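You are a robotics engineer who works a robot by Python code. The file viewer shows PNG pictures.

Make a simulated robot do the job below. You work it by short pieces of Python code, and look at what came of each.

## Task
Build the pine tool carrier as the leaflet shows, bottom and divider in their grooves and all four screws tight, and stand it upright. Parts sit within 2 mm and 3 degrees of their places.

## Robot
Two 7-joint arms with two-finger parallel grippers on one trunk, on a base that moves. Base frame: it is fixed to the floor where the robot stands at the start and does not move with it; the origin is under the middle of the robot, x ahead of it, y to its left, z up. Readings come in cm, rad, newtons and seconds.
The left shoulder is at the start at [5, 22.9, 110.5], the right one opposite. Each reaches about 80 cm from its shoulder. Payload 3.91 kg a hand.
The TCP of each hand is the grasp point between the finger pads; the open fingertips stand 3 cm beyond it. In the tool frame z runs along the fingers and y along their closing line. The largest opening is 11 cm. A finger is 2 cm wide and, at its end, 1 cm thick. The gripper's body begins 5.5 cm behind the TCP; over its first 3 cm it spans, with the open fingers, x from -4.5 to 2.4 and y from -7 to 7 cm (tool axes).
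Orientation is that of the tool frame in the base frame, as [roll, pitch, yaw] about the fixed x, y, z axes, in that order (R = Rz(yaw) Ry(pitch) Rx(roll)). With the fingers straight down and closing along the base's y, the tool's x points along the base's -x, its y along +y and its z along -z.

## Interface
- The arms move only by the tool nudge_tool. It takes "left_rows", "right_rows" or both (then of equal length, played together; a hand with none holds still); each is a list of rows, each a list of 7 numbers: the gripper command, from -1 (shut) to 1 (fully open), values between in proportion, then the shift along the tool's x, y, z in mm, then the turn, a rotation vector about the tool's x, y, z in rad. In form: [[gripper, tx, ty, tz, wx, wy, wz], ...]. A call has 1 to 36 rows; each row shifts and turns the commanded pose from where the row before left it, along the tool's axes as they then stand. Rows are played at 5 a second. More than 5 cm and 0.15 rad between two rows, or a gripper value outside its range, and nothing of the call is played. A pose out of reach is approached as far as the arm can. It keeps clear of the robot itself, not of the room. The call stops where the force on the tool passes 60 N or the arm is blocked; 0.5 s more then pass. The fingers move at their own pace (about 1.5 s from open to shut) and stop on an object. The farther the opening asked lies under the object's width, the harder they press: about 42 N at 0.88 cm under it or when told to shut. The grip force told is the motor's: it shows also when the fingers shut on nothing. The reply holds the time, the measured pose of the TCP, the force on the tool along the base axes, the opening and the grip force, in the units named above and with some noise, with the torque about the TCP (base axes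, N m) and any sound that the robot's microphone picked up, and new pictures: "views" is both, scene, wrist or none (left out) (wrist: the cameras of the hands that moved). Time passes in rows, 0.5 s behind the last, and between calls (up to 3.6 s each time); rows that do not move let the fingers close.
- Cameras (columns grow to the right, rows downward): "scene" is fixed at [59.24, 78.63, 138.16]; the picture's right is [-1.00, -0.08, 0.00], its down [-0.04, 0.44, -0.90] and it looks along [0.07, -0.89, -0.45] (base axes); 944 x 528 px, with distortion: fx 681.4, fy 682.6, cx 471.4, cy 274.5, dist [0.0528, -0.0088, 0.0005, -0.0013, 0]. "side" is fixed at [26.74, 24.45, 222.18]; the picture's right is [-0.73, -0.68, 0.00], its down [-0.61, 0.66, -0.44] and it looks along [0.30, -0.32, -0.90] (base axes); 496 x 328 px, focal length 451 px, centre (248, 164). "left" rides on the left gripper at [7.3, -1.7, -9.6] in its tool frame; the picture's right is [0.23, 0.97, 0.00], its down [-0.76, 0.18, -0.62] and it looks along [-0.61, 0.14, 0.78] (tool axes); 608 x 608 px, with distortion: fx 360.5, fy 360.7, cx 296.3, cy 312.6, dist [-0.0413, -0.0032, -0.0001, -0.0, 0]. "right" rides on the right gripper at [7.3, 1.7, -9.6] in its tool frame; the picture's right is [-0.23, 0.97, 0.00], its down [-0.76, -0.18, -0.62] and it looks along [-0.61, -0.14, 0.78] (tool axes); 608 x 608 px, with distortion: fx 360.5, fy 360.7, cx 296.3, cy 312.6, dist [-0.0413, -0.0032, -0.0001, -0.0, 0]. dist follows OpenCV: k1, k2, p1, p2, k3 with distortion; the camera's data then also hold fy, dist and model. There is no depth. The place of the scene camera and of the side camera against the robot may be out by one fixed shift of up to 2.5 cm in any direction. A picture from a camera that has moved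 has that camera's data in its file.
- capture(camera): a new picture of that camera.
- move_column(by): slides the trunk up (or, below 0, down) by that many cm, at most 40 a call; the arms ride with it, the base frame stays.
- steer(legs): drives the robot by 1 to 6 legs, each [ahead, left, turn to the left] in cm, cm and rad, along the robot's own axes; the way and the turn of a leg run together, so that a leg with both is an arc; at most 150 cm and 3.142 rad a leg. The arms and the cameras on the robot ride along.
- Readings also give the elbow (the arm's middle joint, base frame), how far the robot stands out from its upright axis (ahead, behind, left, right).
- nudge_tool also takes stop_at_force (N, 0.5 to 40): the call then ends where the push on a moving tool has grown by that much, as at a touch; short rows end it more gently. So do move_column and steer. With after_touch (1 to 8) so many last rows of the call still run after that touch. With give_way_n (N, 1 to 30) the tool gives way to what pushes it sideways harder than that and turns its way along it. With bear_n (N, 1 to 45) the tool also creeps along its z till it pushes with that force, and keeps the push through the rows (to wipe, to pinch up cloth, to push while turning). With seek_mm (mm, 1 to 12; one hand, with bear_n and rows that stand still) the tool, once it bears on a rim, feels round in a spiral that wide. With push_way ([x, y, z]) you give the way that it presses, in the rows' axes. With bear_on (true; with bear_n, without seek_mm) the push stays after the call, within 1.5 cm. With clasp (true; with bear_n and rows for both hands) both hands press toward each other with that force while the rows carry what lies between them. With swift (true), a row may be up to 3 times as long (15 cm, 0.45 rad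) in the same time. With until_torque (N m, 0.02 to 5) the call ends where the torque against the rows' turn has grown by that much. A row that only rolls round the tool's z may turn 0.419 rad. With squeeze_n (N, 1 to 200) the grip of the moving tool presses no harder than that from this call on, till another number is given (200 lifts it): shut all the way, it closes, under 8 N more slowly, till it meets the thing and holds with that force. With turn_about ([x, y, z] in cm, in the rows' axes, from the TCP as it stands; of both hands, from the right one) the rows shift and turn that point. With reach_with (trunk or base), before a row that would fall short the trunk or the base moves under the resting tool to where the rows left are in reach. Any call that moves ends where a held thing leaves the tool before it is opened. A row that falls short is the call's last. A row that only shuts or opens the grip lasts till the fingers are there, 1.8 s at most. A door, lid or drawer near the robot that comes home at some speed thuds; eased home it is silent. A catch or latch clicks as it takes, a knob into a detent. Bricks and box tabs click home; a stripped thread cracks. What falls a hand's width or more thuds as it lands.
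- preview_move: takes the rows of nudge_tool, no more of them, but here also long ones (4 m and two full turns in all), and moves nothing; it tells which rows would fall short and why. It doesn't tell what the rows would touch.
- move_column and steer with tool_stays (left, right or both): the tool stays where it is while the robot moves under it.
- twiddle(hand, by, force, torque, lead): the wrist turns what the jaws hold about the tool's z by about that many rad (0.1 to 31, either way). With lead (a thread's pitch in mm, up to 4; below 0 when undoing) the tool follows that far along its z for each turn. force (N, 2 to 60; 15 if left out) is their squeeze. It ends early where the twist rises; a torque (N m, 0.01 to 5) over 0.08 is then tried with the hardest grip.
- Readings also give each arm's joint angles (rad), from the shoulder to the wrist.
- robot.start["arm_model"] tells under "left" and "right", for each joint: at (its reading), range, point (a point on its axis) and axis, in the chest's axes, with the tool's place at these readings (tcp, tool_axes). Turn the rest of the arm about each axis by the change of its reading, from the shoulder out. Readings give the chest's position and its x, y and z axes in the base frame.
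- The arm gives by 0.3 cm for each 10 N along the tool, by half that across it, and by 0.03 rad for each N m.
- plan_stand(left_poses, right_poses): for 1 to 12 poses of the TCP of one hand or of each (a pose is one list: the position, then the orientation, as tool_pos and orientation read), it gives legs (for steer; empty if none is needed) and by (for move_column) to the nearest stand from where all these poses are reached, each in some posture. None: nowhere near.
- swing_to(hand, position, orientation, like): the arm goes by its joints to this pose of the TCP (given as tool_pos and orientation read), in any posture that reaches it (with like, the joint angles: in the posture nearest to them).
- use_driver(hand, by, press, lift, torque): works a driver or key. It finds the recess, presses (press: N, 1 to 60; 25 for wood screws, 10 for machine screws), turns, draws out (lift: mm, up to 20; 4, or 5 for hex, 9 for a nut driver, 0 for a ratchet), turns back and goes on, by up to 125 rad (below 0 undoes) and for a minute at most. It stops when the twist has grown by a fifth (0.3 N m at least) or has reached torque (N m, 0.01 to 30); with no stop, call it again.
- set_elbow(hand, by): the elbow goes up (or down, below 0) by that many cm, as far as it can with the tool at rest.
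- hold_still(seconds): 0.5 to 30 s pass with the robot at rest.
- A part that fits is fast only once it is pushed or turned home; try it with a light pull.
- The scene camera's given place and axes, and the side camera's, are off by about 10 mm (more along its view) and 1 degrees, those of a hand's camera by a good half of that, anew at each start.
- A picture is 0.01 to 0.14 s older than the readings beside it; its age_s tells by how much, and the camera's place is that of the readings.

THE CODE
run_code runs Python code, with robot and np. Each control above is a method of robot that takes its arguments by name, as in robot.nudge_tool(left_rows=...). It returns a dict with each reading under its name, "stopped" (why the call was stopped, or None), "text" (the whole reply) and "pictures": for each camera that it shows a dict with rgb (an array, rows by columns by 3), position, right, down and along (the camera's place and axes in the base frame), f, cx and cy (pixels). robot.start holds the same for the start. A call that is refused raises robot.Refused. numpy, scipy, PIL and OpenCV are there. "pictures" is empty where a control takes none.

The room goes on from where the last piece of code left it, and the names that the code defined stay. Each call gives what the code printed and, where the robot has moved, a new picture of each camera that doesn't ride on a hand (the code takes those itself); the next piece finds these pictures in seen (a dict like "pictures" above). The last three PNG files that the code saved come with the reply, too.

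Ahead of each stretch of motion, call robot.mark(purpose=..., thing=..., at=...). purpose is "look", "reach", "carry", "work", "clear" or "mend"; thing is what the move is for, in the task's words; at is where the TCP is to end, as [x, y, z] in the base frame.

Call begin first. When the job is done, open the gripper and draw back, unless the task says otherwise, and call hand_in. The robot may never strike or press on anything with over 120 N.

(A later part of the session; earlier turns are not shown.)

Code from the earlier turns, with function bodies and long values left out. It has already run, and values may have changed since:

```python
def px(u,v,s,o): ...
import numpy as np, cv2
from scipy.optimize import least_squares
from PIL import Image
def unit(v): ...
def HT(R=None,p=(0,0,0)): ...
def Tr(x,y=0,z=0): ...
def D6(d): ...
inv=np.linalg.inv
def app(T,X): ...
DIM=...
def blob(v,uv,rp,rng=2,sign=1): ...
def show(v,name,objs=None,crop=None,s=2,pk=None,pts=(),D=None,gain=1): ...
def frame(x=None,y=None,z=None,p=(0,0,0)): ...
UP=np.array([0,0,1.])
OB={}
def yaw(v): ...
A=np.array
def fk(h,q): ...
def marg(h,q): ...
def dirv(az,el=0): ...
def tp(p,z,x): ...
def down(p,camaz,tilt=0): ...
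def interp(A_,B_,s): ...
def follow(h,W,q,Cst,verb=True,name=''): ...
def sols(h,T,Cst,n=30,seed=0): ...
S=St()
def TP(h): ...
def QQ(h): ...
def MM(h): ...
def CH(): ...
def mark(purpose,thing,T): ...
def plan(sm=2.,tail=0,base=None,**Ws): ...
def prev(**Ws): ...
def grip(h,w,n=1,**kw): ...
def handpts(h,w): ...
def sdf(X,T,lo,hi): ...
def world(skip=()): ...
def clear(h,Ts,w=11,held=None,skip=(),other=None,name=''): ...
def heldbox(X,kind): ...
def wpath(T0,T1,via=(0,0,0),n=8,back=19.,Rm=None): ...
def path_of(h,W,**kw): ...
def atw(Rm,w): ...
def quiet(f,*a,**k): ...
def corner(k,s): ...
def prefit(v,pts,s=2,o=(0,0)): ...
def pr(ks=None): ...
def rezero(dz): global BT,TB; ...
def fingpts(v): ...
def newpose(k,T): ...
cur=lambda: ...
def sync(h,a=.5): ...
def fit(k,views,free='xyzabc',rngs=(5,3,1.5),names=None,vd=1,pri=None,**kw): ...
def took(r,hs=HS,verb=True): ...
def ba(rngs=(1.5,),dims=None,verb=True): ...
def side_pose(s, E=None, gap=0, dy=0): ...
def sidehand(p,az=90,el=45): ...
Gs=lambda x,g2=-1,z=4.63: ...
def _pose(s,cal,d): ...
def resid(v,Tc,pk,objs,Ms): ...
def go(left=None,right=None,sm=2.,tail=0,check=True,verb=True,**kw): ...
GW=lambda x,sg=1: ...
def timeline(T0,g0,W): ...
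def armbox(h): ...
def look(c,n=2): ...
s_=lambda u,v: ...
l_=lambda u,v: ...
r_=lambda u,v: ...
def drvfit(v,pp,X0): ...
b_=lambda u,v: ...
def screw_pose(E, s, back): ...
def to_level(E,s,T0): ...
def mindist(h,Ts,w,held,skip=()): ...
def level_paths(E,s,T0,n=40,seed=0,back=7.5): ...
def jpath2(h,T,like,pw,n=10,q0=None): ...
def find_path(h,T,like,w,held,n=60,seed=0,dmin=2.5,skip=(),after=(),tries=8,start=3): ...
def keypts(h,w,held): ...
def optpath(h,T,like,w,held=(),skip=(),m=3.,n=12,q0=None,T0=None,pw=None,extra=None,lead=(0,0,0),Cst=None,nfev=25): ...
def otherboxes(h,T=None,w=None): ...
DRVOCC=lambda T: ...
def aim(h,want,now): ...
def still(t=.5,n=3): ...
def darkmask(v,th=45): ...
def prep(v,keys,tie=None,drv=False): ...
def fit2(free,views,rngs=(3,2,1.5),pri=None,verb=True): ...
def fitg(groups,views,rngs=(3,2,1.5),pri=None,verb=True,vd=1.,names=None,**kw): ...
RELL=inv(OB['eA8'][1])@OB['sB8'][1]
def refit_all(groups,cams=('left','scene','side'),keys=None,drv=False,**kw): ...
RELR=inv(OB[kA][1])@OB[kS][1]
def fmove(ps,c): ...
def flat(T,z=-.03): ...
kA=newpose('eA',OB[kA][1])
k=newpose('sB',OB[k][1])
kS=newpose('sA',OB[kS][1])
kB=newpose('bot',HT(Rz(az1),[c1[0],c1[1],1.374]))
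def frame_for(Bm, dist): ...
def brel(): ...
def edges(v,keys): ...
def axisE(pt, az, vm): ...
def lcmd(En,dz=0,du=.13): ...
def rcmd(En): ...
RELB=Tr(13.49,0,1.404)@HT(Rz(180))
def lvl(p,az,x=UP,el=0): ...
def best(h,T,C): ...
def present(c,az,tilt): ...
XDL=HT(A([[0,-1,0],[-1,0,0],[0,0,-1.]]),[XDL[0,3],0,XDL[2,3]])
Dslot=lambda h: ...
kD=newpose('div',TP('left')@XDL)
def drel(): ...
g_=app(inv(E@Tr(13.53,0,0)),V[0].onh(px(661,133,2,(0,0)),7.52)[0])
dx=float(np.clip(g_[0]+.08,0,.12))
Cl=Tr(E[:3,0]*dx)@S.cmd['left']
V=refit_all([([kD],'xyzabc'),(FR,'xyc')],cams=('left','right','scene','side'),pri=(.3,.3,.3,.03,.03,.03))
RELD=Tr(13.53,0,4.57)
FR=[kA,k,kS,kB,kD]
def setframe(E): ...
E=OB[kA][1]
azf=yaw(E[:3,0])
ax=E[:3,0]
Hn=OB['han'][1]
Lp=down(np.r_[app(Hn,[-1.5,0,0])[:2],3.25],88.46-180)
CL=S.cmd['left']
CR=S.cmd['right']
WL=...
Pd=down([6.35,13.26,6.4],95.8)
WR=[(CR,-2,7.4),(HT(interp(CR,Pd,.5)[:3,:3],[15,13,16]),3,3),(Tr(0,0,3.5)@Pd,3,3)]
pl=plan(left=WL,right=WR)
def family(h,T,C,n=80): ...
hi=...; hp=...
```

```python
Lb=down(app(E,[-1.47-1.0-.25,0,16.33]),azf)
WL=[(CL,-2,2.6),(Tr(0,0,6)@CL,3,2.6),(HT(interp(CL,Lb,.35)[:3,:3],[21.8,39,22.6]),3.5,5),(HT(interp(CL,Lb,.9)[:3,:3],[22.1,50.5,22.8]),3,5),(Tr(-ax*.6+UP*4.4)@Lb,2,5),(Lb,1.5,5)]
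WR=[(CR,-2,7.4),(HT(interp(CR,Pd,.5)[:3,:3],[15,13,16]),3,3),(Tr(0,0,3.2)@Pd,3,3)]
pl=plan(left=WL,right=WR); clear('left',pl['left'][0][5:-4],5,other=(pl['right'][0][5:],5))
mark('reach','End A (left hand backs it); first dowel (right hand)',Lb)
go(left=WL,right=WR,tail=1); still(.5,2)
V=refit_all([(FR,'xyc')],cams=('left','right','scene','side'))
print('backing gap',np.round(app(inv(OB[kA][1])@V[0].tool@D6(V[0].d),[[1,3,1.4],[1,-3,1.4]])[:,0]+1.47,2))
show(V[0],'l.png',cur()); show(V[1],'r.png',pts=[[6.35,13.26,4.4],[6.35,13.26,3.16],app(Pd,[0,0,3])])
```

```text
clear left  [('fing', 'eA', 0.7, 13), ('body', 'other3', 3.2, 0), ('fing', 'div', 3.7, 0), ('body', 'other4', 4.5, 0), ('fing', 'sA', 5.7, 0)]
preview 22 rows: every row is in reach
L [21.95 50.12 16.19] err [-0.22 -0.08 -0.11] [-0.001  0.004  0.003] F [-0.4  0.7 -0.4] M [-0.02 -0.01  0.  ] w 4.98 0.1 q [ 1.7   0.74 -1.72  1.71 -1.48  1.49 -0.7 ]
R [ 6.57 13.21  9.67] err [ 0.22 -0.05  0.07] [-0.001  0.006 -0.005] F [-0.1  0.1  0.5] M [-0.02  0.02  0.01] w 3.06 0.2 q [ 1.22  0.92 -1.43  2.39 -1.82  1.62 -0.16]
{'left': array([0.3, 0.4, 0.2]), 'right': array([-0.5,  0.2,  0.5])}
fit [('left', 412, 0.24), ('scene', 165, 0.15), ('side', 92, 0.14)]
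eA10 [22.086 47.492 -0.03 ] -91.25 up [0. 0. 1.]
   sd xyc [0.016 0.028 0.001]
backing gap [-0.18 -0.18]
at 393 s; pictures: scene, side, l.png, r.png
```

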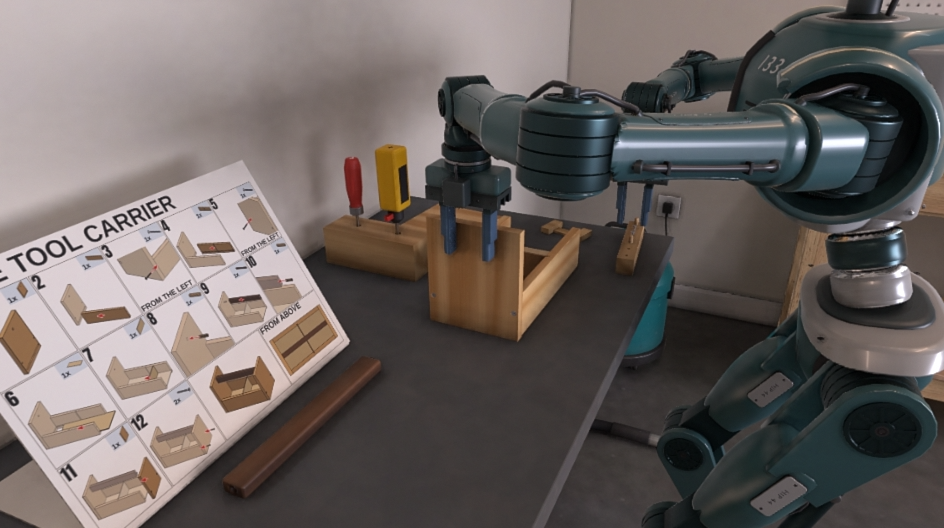

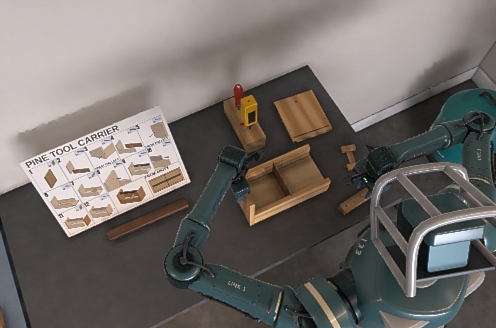

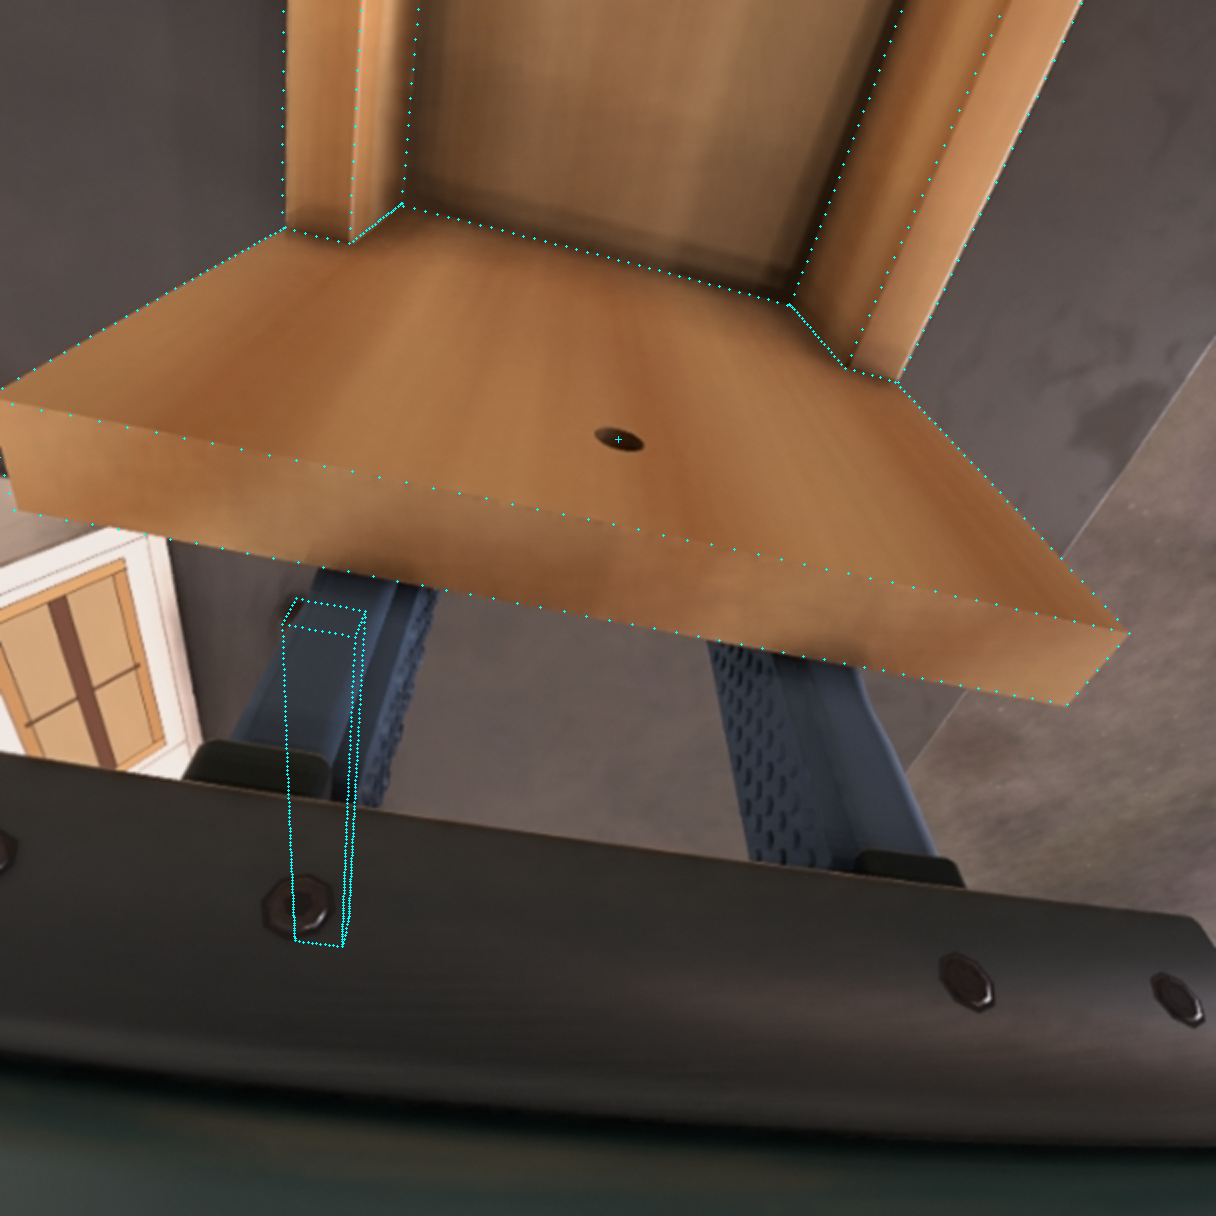

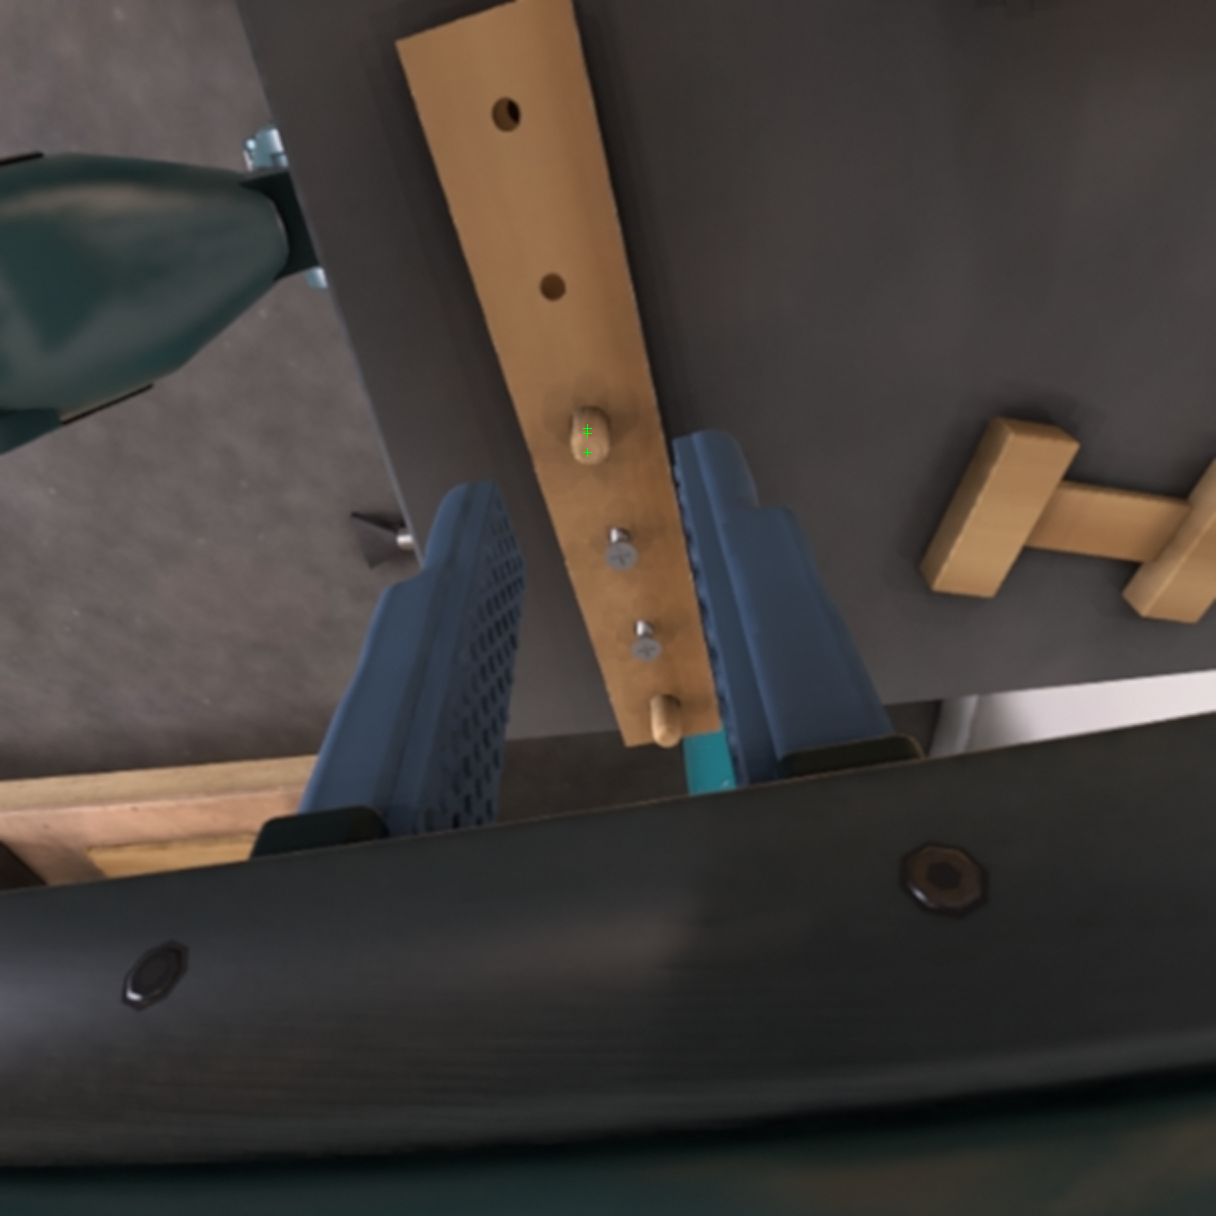

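```python
vr=V[1]; show(vr,'r0.png',crop=(270,190,320,245),s=14,gain=1.3,pts=[[6.35,13.26,4.4],[6.35,13.26,3.16]])
Pd=down([6.40,13.28,6.38],95.8); Cr=aim('right',Pd,TP('right'))
mark('reach','first dowel',Pd)
go(right=[(interp(Pd,Cr,.8),1.2,2.2)],left=[(Tr(ax*.15)@S.cmd['left'],-3)],tail=1); grip('right',0)
vr=look('right',3); show(vr,'r.png',crop=(250,200,360,320),s=9,gain=1.3)
```

```text
preview 5 rows: every row is in reach
L [22.13 50.08 16.22] err [-0.04  0.03 -0.08] [-0.001  0.004  0.003] F [-0.3  0.2  0.2] M [-0.02 -0.01  0.  ] w 4.98 0.0 q [ 1.7   0.74 -1.72  1.7  -1.48  1.5  -0.7 ]
R [ 6.44 13.41  6.5 ] err [0.2  0.09 0.17] [-0.001  0.004 -0.004] F [-0.3  1.3 -0.5] M [-0.01 -0.   -0.02] w 2.24 0.2 q [ 1.14  0.92 -1.49  2.36 -1.94  1.57 -0.17]
STOP: None {'left_mean force': [0.07, 0.1, 0.33], 'right_mean force': [-0.25, 0.27, -0.28]}
R [ 6.44 13.41  6.49] err [0.2  0.09 0.16] [-0.001  0.004 -0.004] F [ 0.5  0.6 -0.1] M [-0.03 -0.01 -0.02] w 0.63 41.6 q [ 1.14  0.92 -1.49  2.36 -1.94  1.57 -0.17]
at 395 s; pictures: scene, side, r0.png, r.png
```

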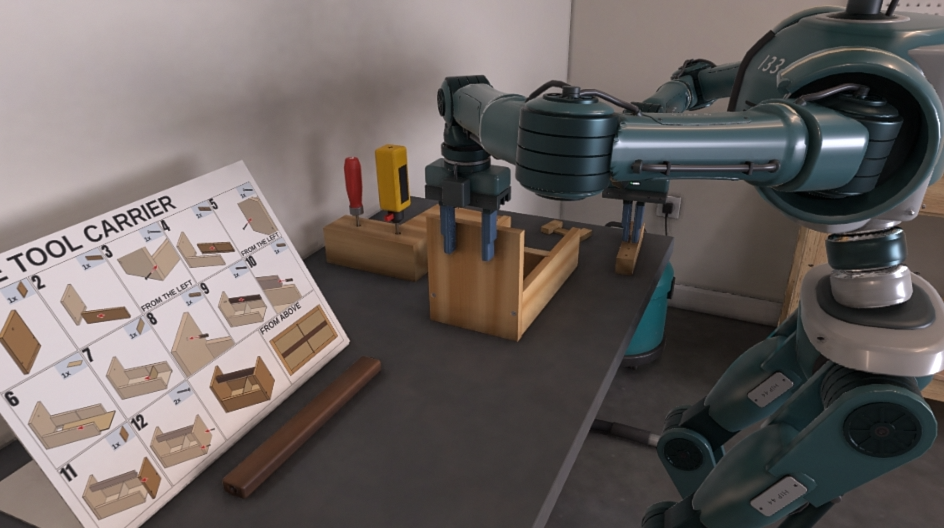

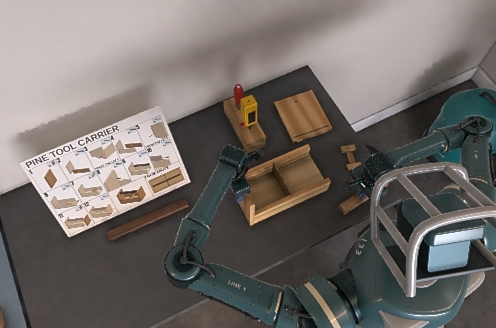

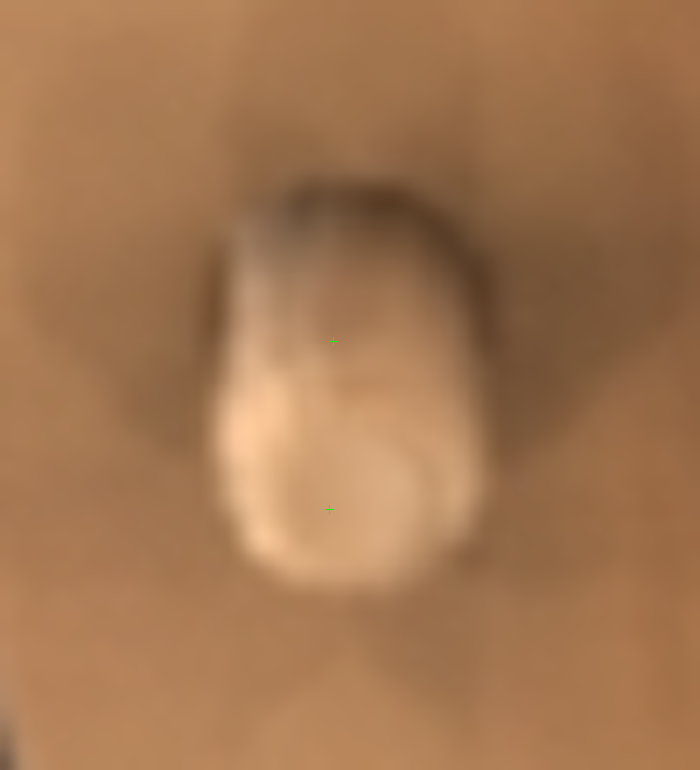

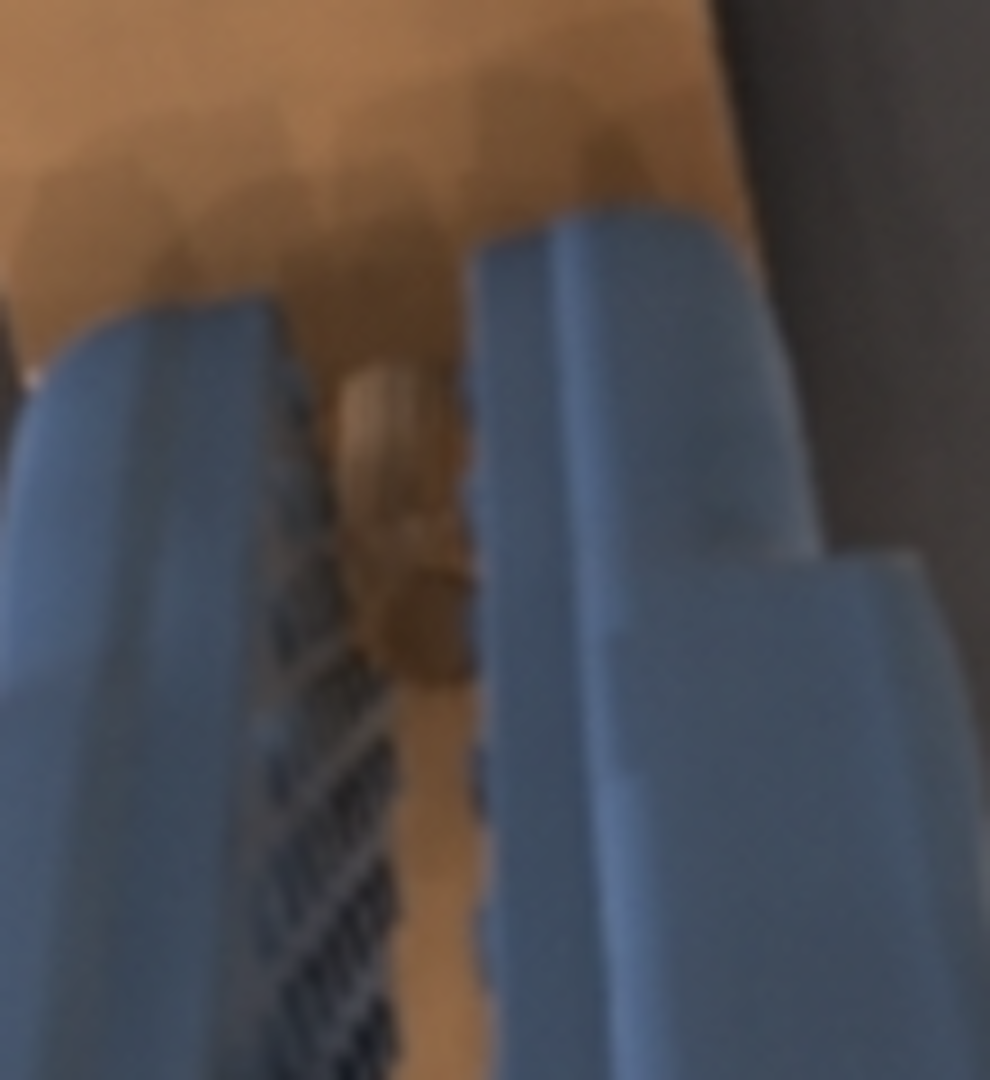

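```python
E=OB[kA][1]; ax=E[:3,0]; azf=yaw(ax); HOLE=lambda E: app(E,[0,0,DIM['dh']+.02])
Pi=lvl(HOLE(E)+ax*7.2,azf+180); C=S.cmd['right']; P1=Tr(0,0,3.6)@C
W=wpath(P1,Pi,via=(-2,-3,4),n=8)
DW=(np.eye(4),A([-.4,-.4,2]),A([.4,.4,6]))
WR=[(P1,1.2)]+[(T,3) for T in W]
clear('right',path_of('right',WR)[3:],.7,DW,other=([TP('left')],5)); Q=follow('right',[C]+[w[0] for w in WR]+[Pi@Tr(0,0,4)],QQ('right'),CH()); print(np.round(Q[::3],2))
mark('carry','first dowel',Pi)
go(right=WR,tail=1); still(.5,2)
V=refit_all([(FR,'xyc')],cams=('left','right','scene','side'))
show(V[0],'l.png'); show(V[1],'r.png',cur()); show(V[1],'r2.png',crop=(250,150,350,270),s=9,gain=1.3)
```

```text
clear right  [('held', 'rack', -1.4, 0), ('fing', 'rack', 1.0, 0), ('held', 'eA', 1.2, 14), ('held', 'sA', 1.8, 8), ('fing', 'sA', 2.4, 7)]
 right err 0.000 jump 0.17 marg [1.65 0.64 1.04 0.12 0.93 0.43 1.66] q [ 0.73  0.24 -0.99  1.45 -1.04  0.59 -1.34] elbow [ 4.  1. 12.]
[[ 1.17  0.92 -1.52  2.36 -1.94  1.55 -0.16]
 [ 1.31  0.93 -1.52  2.38 -1.79  1.47 -0.15]
 [ 1.26  0.92 -1.47  2.32 -1.75  1.2  -0.21]
 [ 1.16  0.86 -1.4   2.21 -1.71  0.94 -0.29]
 [ 1.05  0.76 -1.33  2.06 -1.6   0.69 -0.46]
 [ 0.9   0.61 -1.2   1.84 -1.32  0.54 -0.85]
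 [ 0.69  0.34 -0.95  1.53 -1.01  0.63 -1.34]]
preview 17 rows: every row is in reach
R [22.16 40.39 14.75] err [ 0.24  0.09 -0.15] [-0.005  0.007 -0.003] F [-0.6 -0.7 -0.4] M [-0.05  0.    0.01] w 0.63 41.7 q [ 0.66  0.31 -0.89  1.52 -1.1   0.67 -1.29]
{'left': array([ 0.5,  0. , -0.3]), 'right': array([ 0. ,  0. , -0.2])}
fit [('left', 408, 0.22), ('right', 249, 0.11), ('scene', 156, 0.17), ('side', 73, 0.15)]
eA10 [22.093 47.484 -0.03 ] -91.29 up [0. 0. 1.]
   sd xyc [0.016 0.026 0.001]
at 400 s; pictures: scene, side, l.png, r.png, r2.png
```

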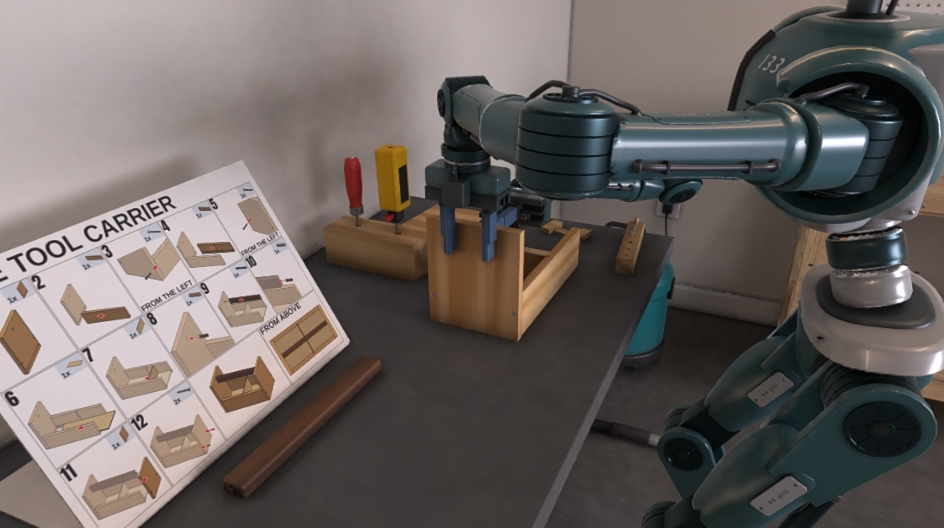

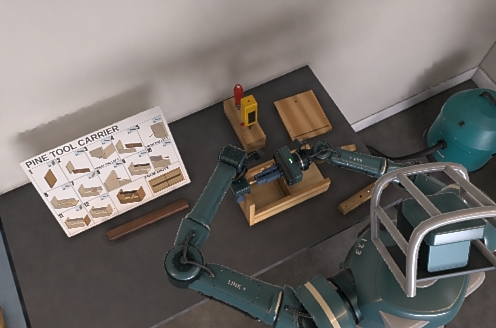

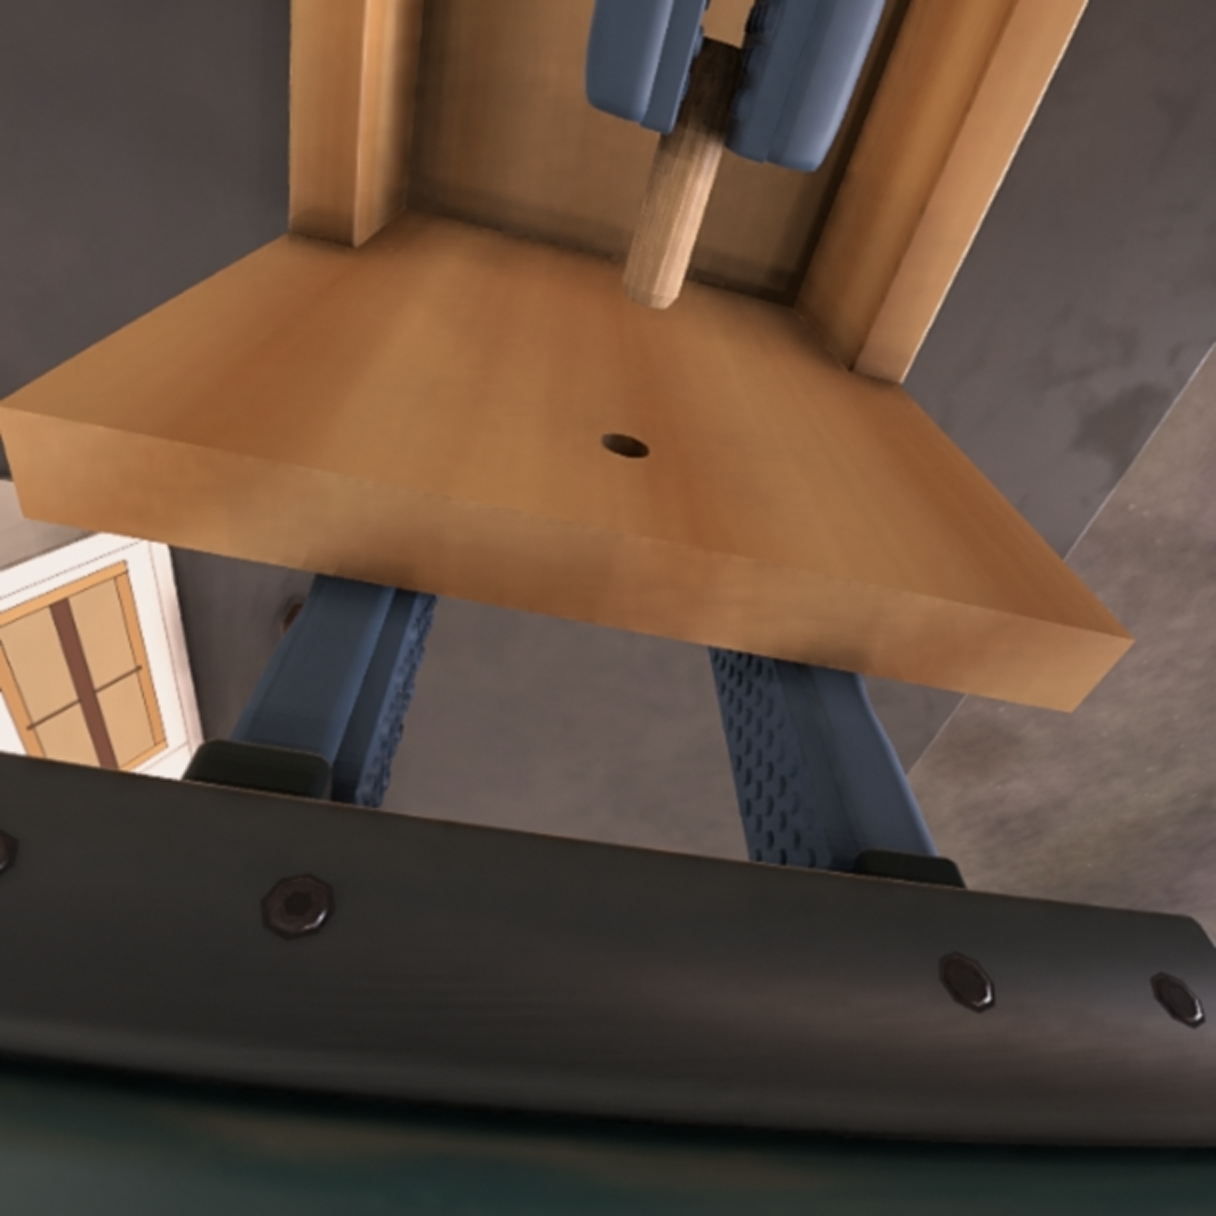

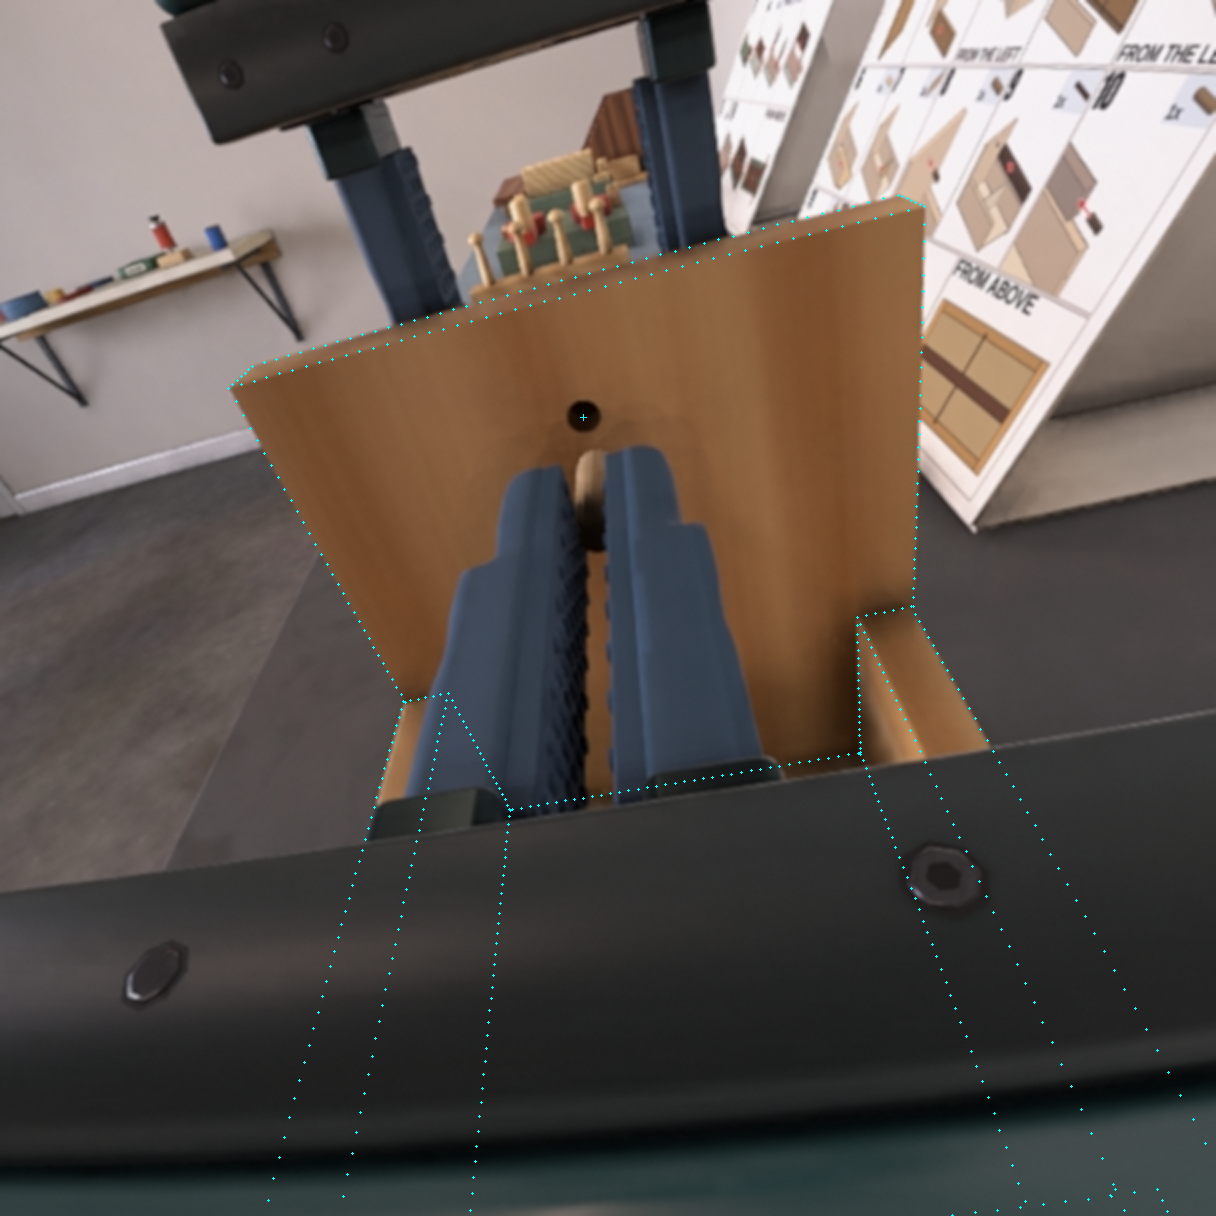

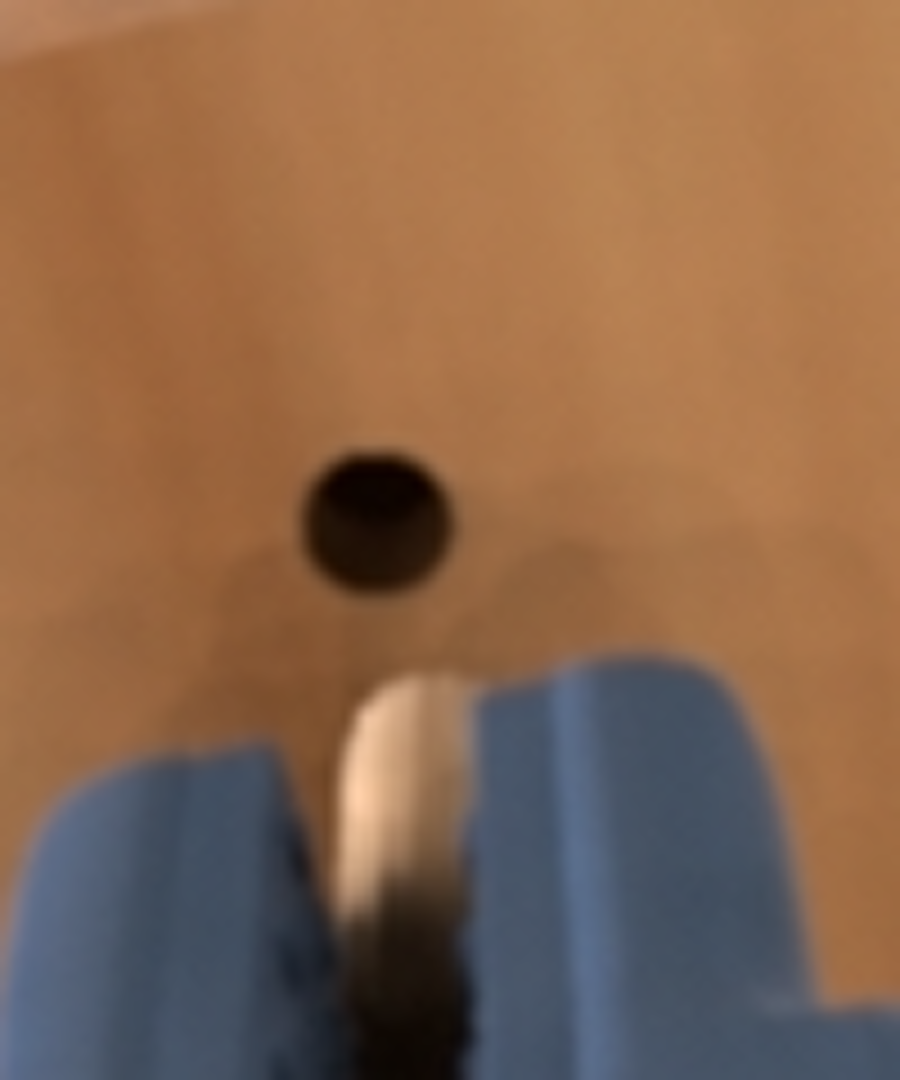

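```python
def dowel_pts(p0,p1,r=.4,c=.15,cl=.2):
    a=unit(p1-p0); e1=unit(np.cross(a,[.3,.2,.9])); e2=np.cross(a,e1); t=np.linspace(0,2*np.pi,48,endpoint=False); ring=np.outer(np.cos(t),e1)+np.outer(np.sin(t),e2)
    return np.vstack([p0+ring*(r-c),p0+a*cl+ring*r,p1-a*cl+ring*r,p1+ring*(r-c)])
def hull(v,P): return cv2.convexHull(v.proj(P).astype(np.float32))
def sil_res(v,P,uvs): H=hull(v,P); return [cv2.pointPolygonTest(H,(float(u[0]),float(u[1])),True) for u in uvs]
def showd(v,name,P,crop,s,gain=1.3):
    a=show(v,None,crop=crop,s=s,gain=gain); H=(hull(v,P)[:,0]-crop[:2]+.5)*s-.5
    cv2.polylines(a,[H.round().astype(np.int32)],True,(0,255,255),1); Image.fromarray(a).save(name)
vl,vr=V[0],V[1]; Tv=vr.tool@D6(vr.d)
oL=[px(*p,2,(0,0)) for p in[(624,280),(654,160),(683,285),(720,160),(652,308),(722,42)]]
oR=[px(*p,9,(250,150)) for p in[(430,675),(340,800),(337,900)]]+[px(595,551,2,(0,0))]
def f(x):
    P=app(Tv,dowel_pts(A([x[0],x[4],x[1]]),A([x[2],x[5],x[3]]))); return np.r_[sil_res(vl,P,oL),sil_res(vr,P,oR),x[4]/.05,x[5]/.05]
so=least_squares(f,[-.1,2.1,-.1,5.1,0,0],diff_step=None,jac=lambda x:np.array([(f(x+e*.01)-f(x-e*.01))/.02 for e in np.eye(6)]).T); x=so.x; print(np.round(x,3),np.round(so.fun,1))
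DP=(A([x[0],x[4],x[1]]),A([x[2],x[5],x[3]])); P=app(Tv,dowel_pts(*DP))
E=OB[kA][1]; b=blob(vr,px(378,522,9,(250,150)),8,2); Hh=vr.onplane(b,E[:3,3],E[:3,0])[0]; print('hole in E',np.round(app(inv(E),Hh),3),'tip in E',np.round(app(inv(E)@Tv,DP[1]),3),'rear',np.round(app(inv(E)@Tv,DP[0]),3))
showd(vl,'l.png',P,(280,0,400,170),6); showd(vr,'r.png',P,(260,200,340,290),10)
```

```text
[-0.064  2.041 -0.12   5.041 -0.022 -0.041] [ 0.3  0.4 -0.3 -0.2 -0.1  0.   0.   0.3  0.4 -0.  -0.4 -0.8]
hole in E [-0.     0.007 14.95 ] tip in E [ 2.052  0.197 14.703] rear [ 5.051  0.204 14.778]
at 400 s; pictures: l.png, r.png
```

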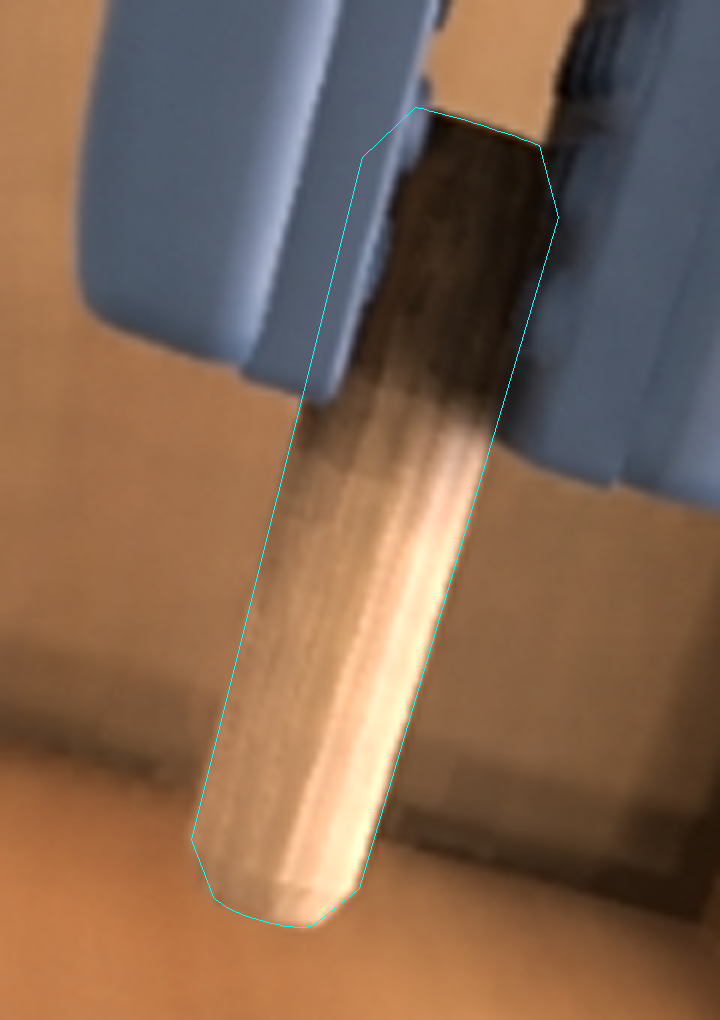

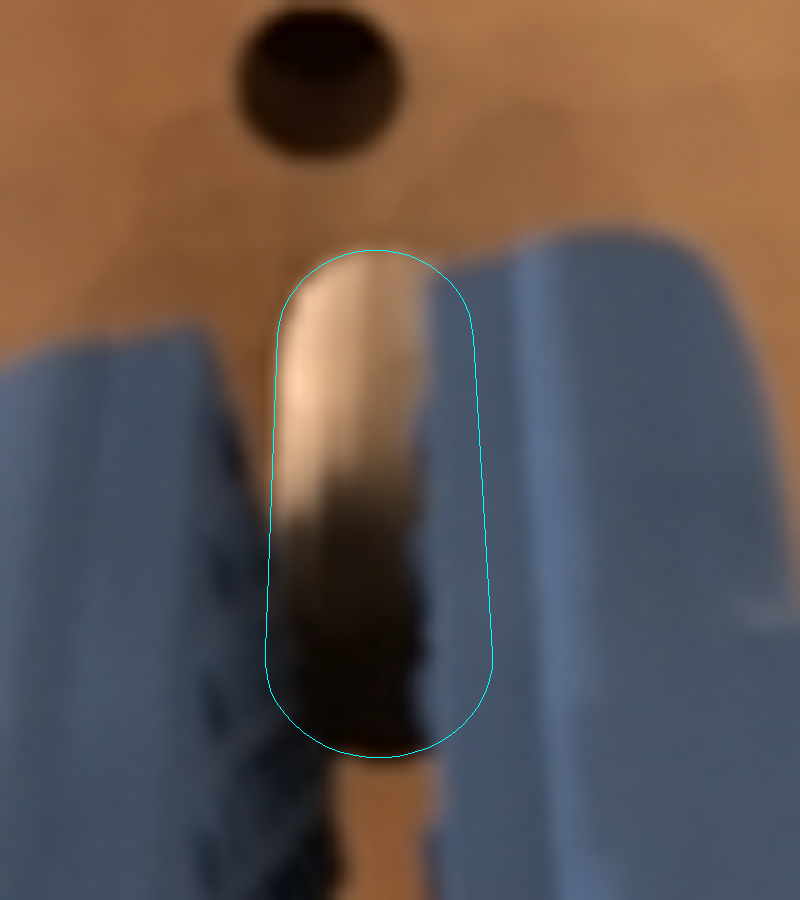

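```python
def dframe(Tv,DP): return frame(x=Tv[:3,0],z=Tv[:3,:3]@(DP[1]-DP[0]),p=app(Tv,DP[1]))
Dn=dframe(Tv,DP); Dw=lvl(Hh+ax*.3,azf+180); Cr=aim('right',Dw,Dn)
mark('carry','first dowel',Cr)
go(right=[(Cr,.5)],tail=2,sm=1.5); still(.5,1)
V=refit_all([(FR,'xyc')],cams=('left','right','scene','side')); vl,vr=V[:2]; Tv=vr.tool@D6(vr.d); E=OB[kA][1]
print('tip in E',np.round(app(inv(E)@Tv,DP[1]),3),'rear',np.round(app(inv(E)@Tv,DP[0]),3))
P=app(Tv,dowel_pts(*DP)); showd(vl,'l.png',P,(280,110,380,250),7); showd(vr,'r.png',P,(260,200,340,290),10)
```

```text
preview 6 rows: every row is in reach
STOP: None {'left_mean force': [-0.06, -0.11, 0.04], 'right_mean force': [0.22, 0.11, 0.43]}
R [22.17 42.11 14.92] err [ 0.4   0.06 -0.1 ] [-0.007  0.006 -0.003] F [ 0.1 -0.2 -0.5] M [ 0.02  0.01 -0.01] w 0.63 41.8 q [ 0.66  0.26 -0.89  1.49 -1.1   0.66 -1.32]
{'left': array([-0.4, -0. ,  0.3]), 'right': array([ 0.1,  0.3, -0.2])}
fit [('left', 429, 0.2), ('right', 187, 0.22), ('scene', 156, 0.2), ('side', 71, 0.14)]
eA10 [22.081 47.511 -0.03 ] -91.24 up [0. 0. 1.]
   sd xyc [0.016 0.027 0.001]
tip in E [ 0.4    0.214 14.889] rear [ 3.4    0.213 14.897]
at 402 s; pictures: scene, side, l.png, r.png
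```

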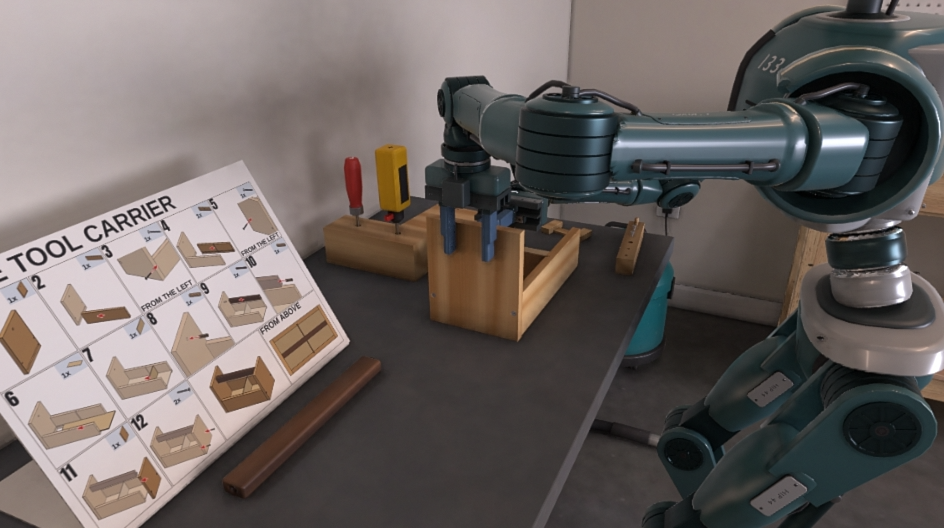

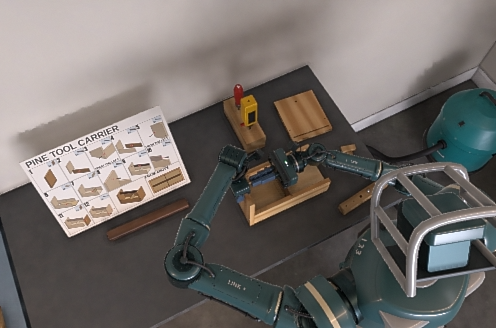

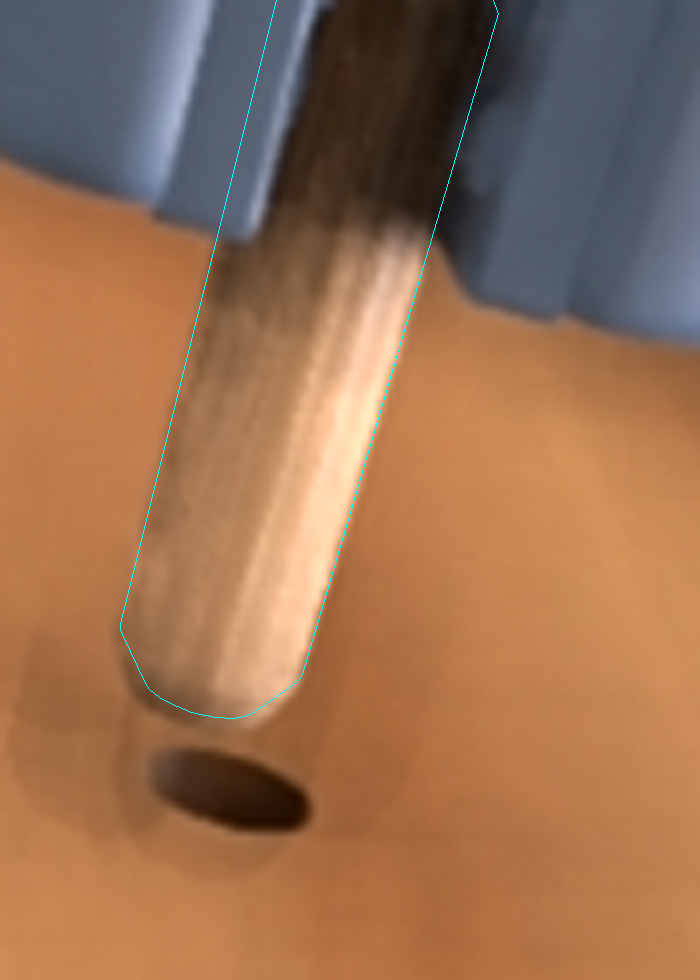

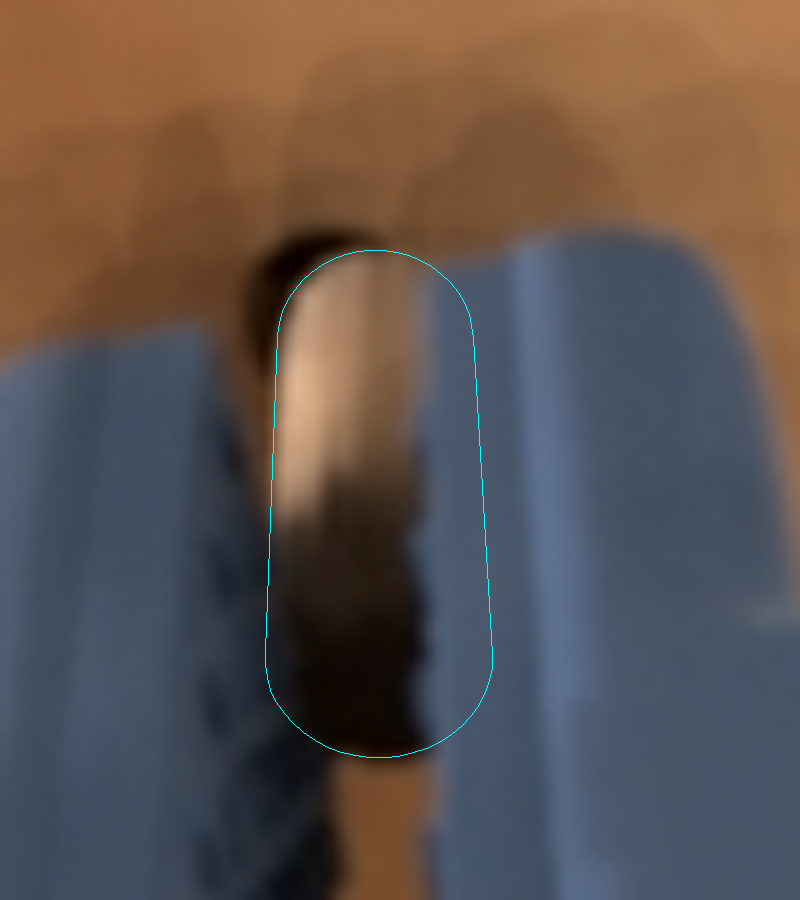

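```python
C=Tr(-E[:3,1]*.2+UP*.05)@S.cmd['right']; mark('work','first dowel into End A',Tr(-ax*1.5)@C)
go(right=[(Tr(-ax*.1)@C,-1.5),(Tr(-ax*1.0)@C,.15)],sm=1,stop_at_force=8,check=False)
def dstate(cams=('left','right','scene','side'),n=1):
    global V,vl,vr,Tv,E
    still(.5,n); V=refit_all([(FR,'xyc')],cams=cams,verb=False); vl,vr=V[:2]; Tv=vr.tool@D6(vr.d); E=OB[kA][1]; pr([kA])
    print('tip in E',np.round(app(inv(E)@Tv,DP[1]),3),'rear',np.round(app(inv(E)@Tv,DP[0]),3))
dstate(); P=app(Tv,dowel_pts(*DP)); showd(vl,'l.png',P,(280,110,380,250),7)
```

```text
R [21.88 42.96 14.92] err [ 0.29 -0.09 -0.15] [-0.005  0.003 -0.   ] F [-0.3 -3.6 -3.4] M [-0.15  0.02  0.08] w 0.63 42.0 q [ 0.66  0.24 -0.9   1.48 -1.11  0.65 -1.33]
{'left': array([0.5, 2.5, 0.4]), 'right': array([-0.7, -3.3, -2.6])}
eA10 [22.077 47.617 -0.03 ] -91.33 up [0. 0. 1.]
tip in E [-0.348 -0.024 14.972] rear [ 2.652 -0.017 14.965]
at 404 s; pictures: scene, side, l.png
```

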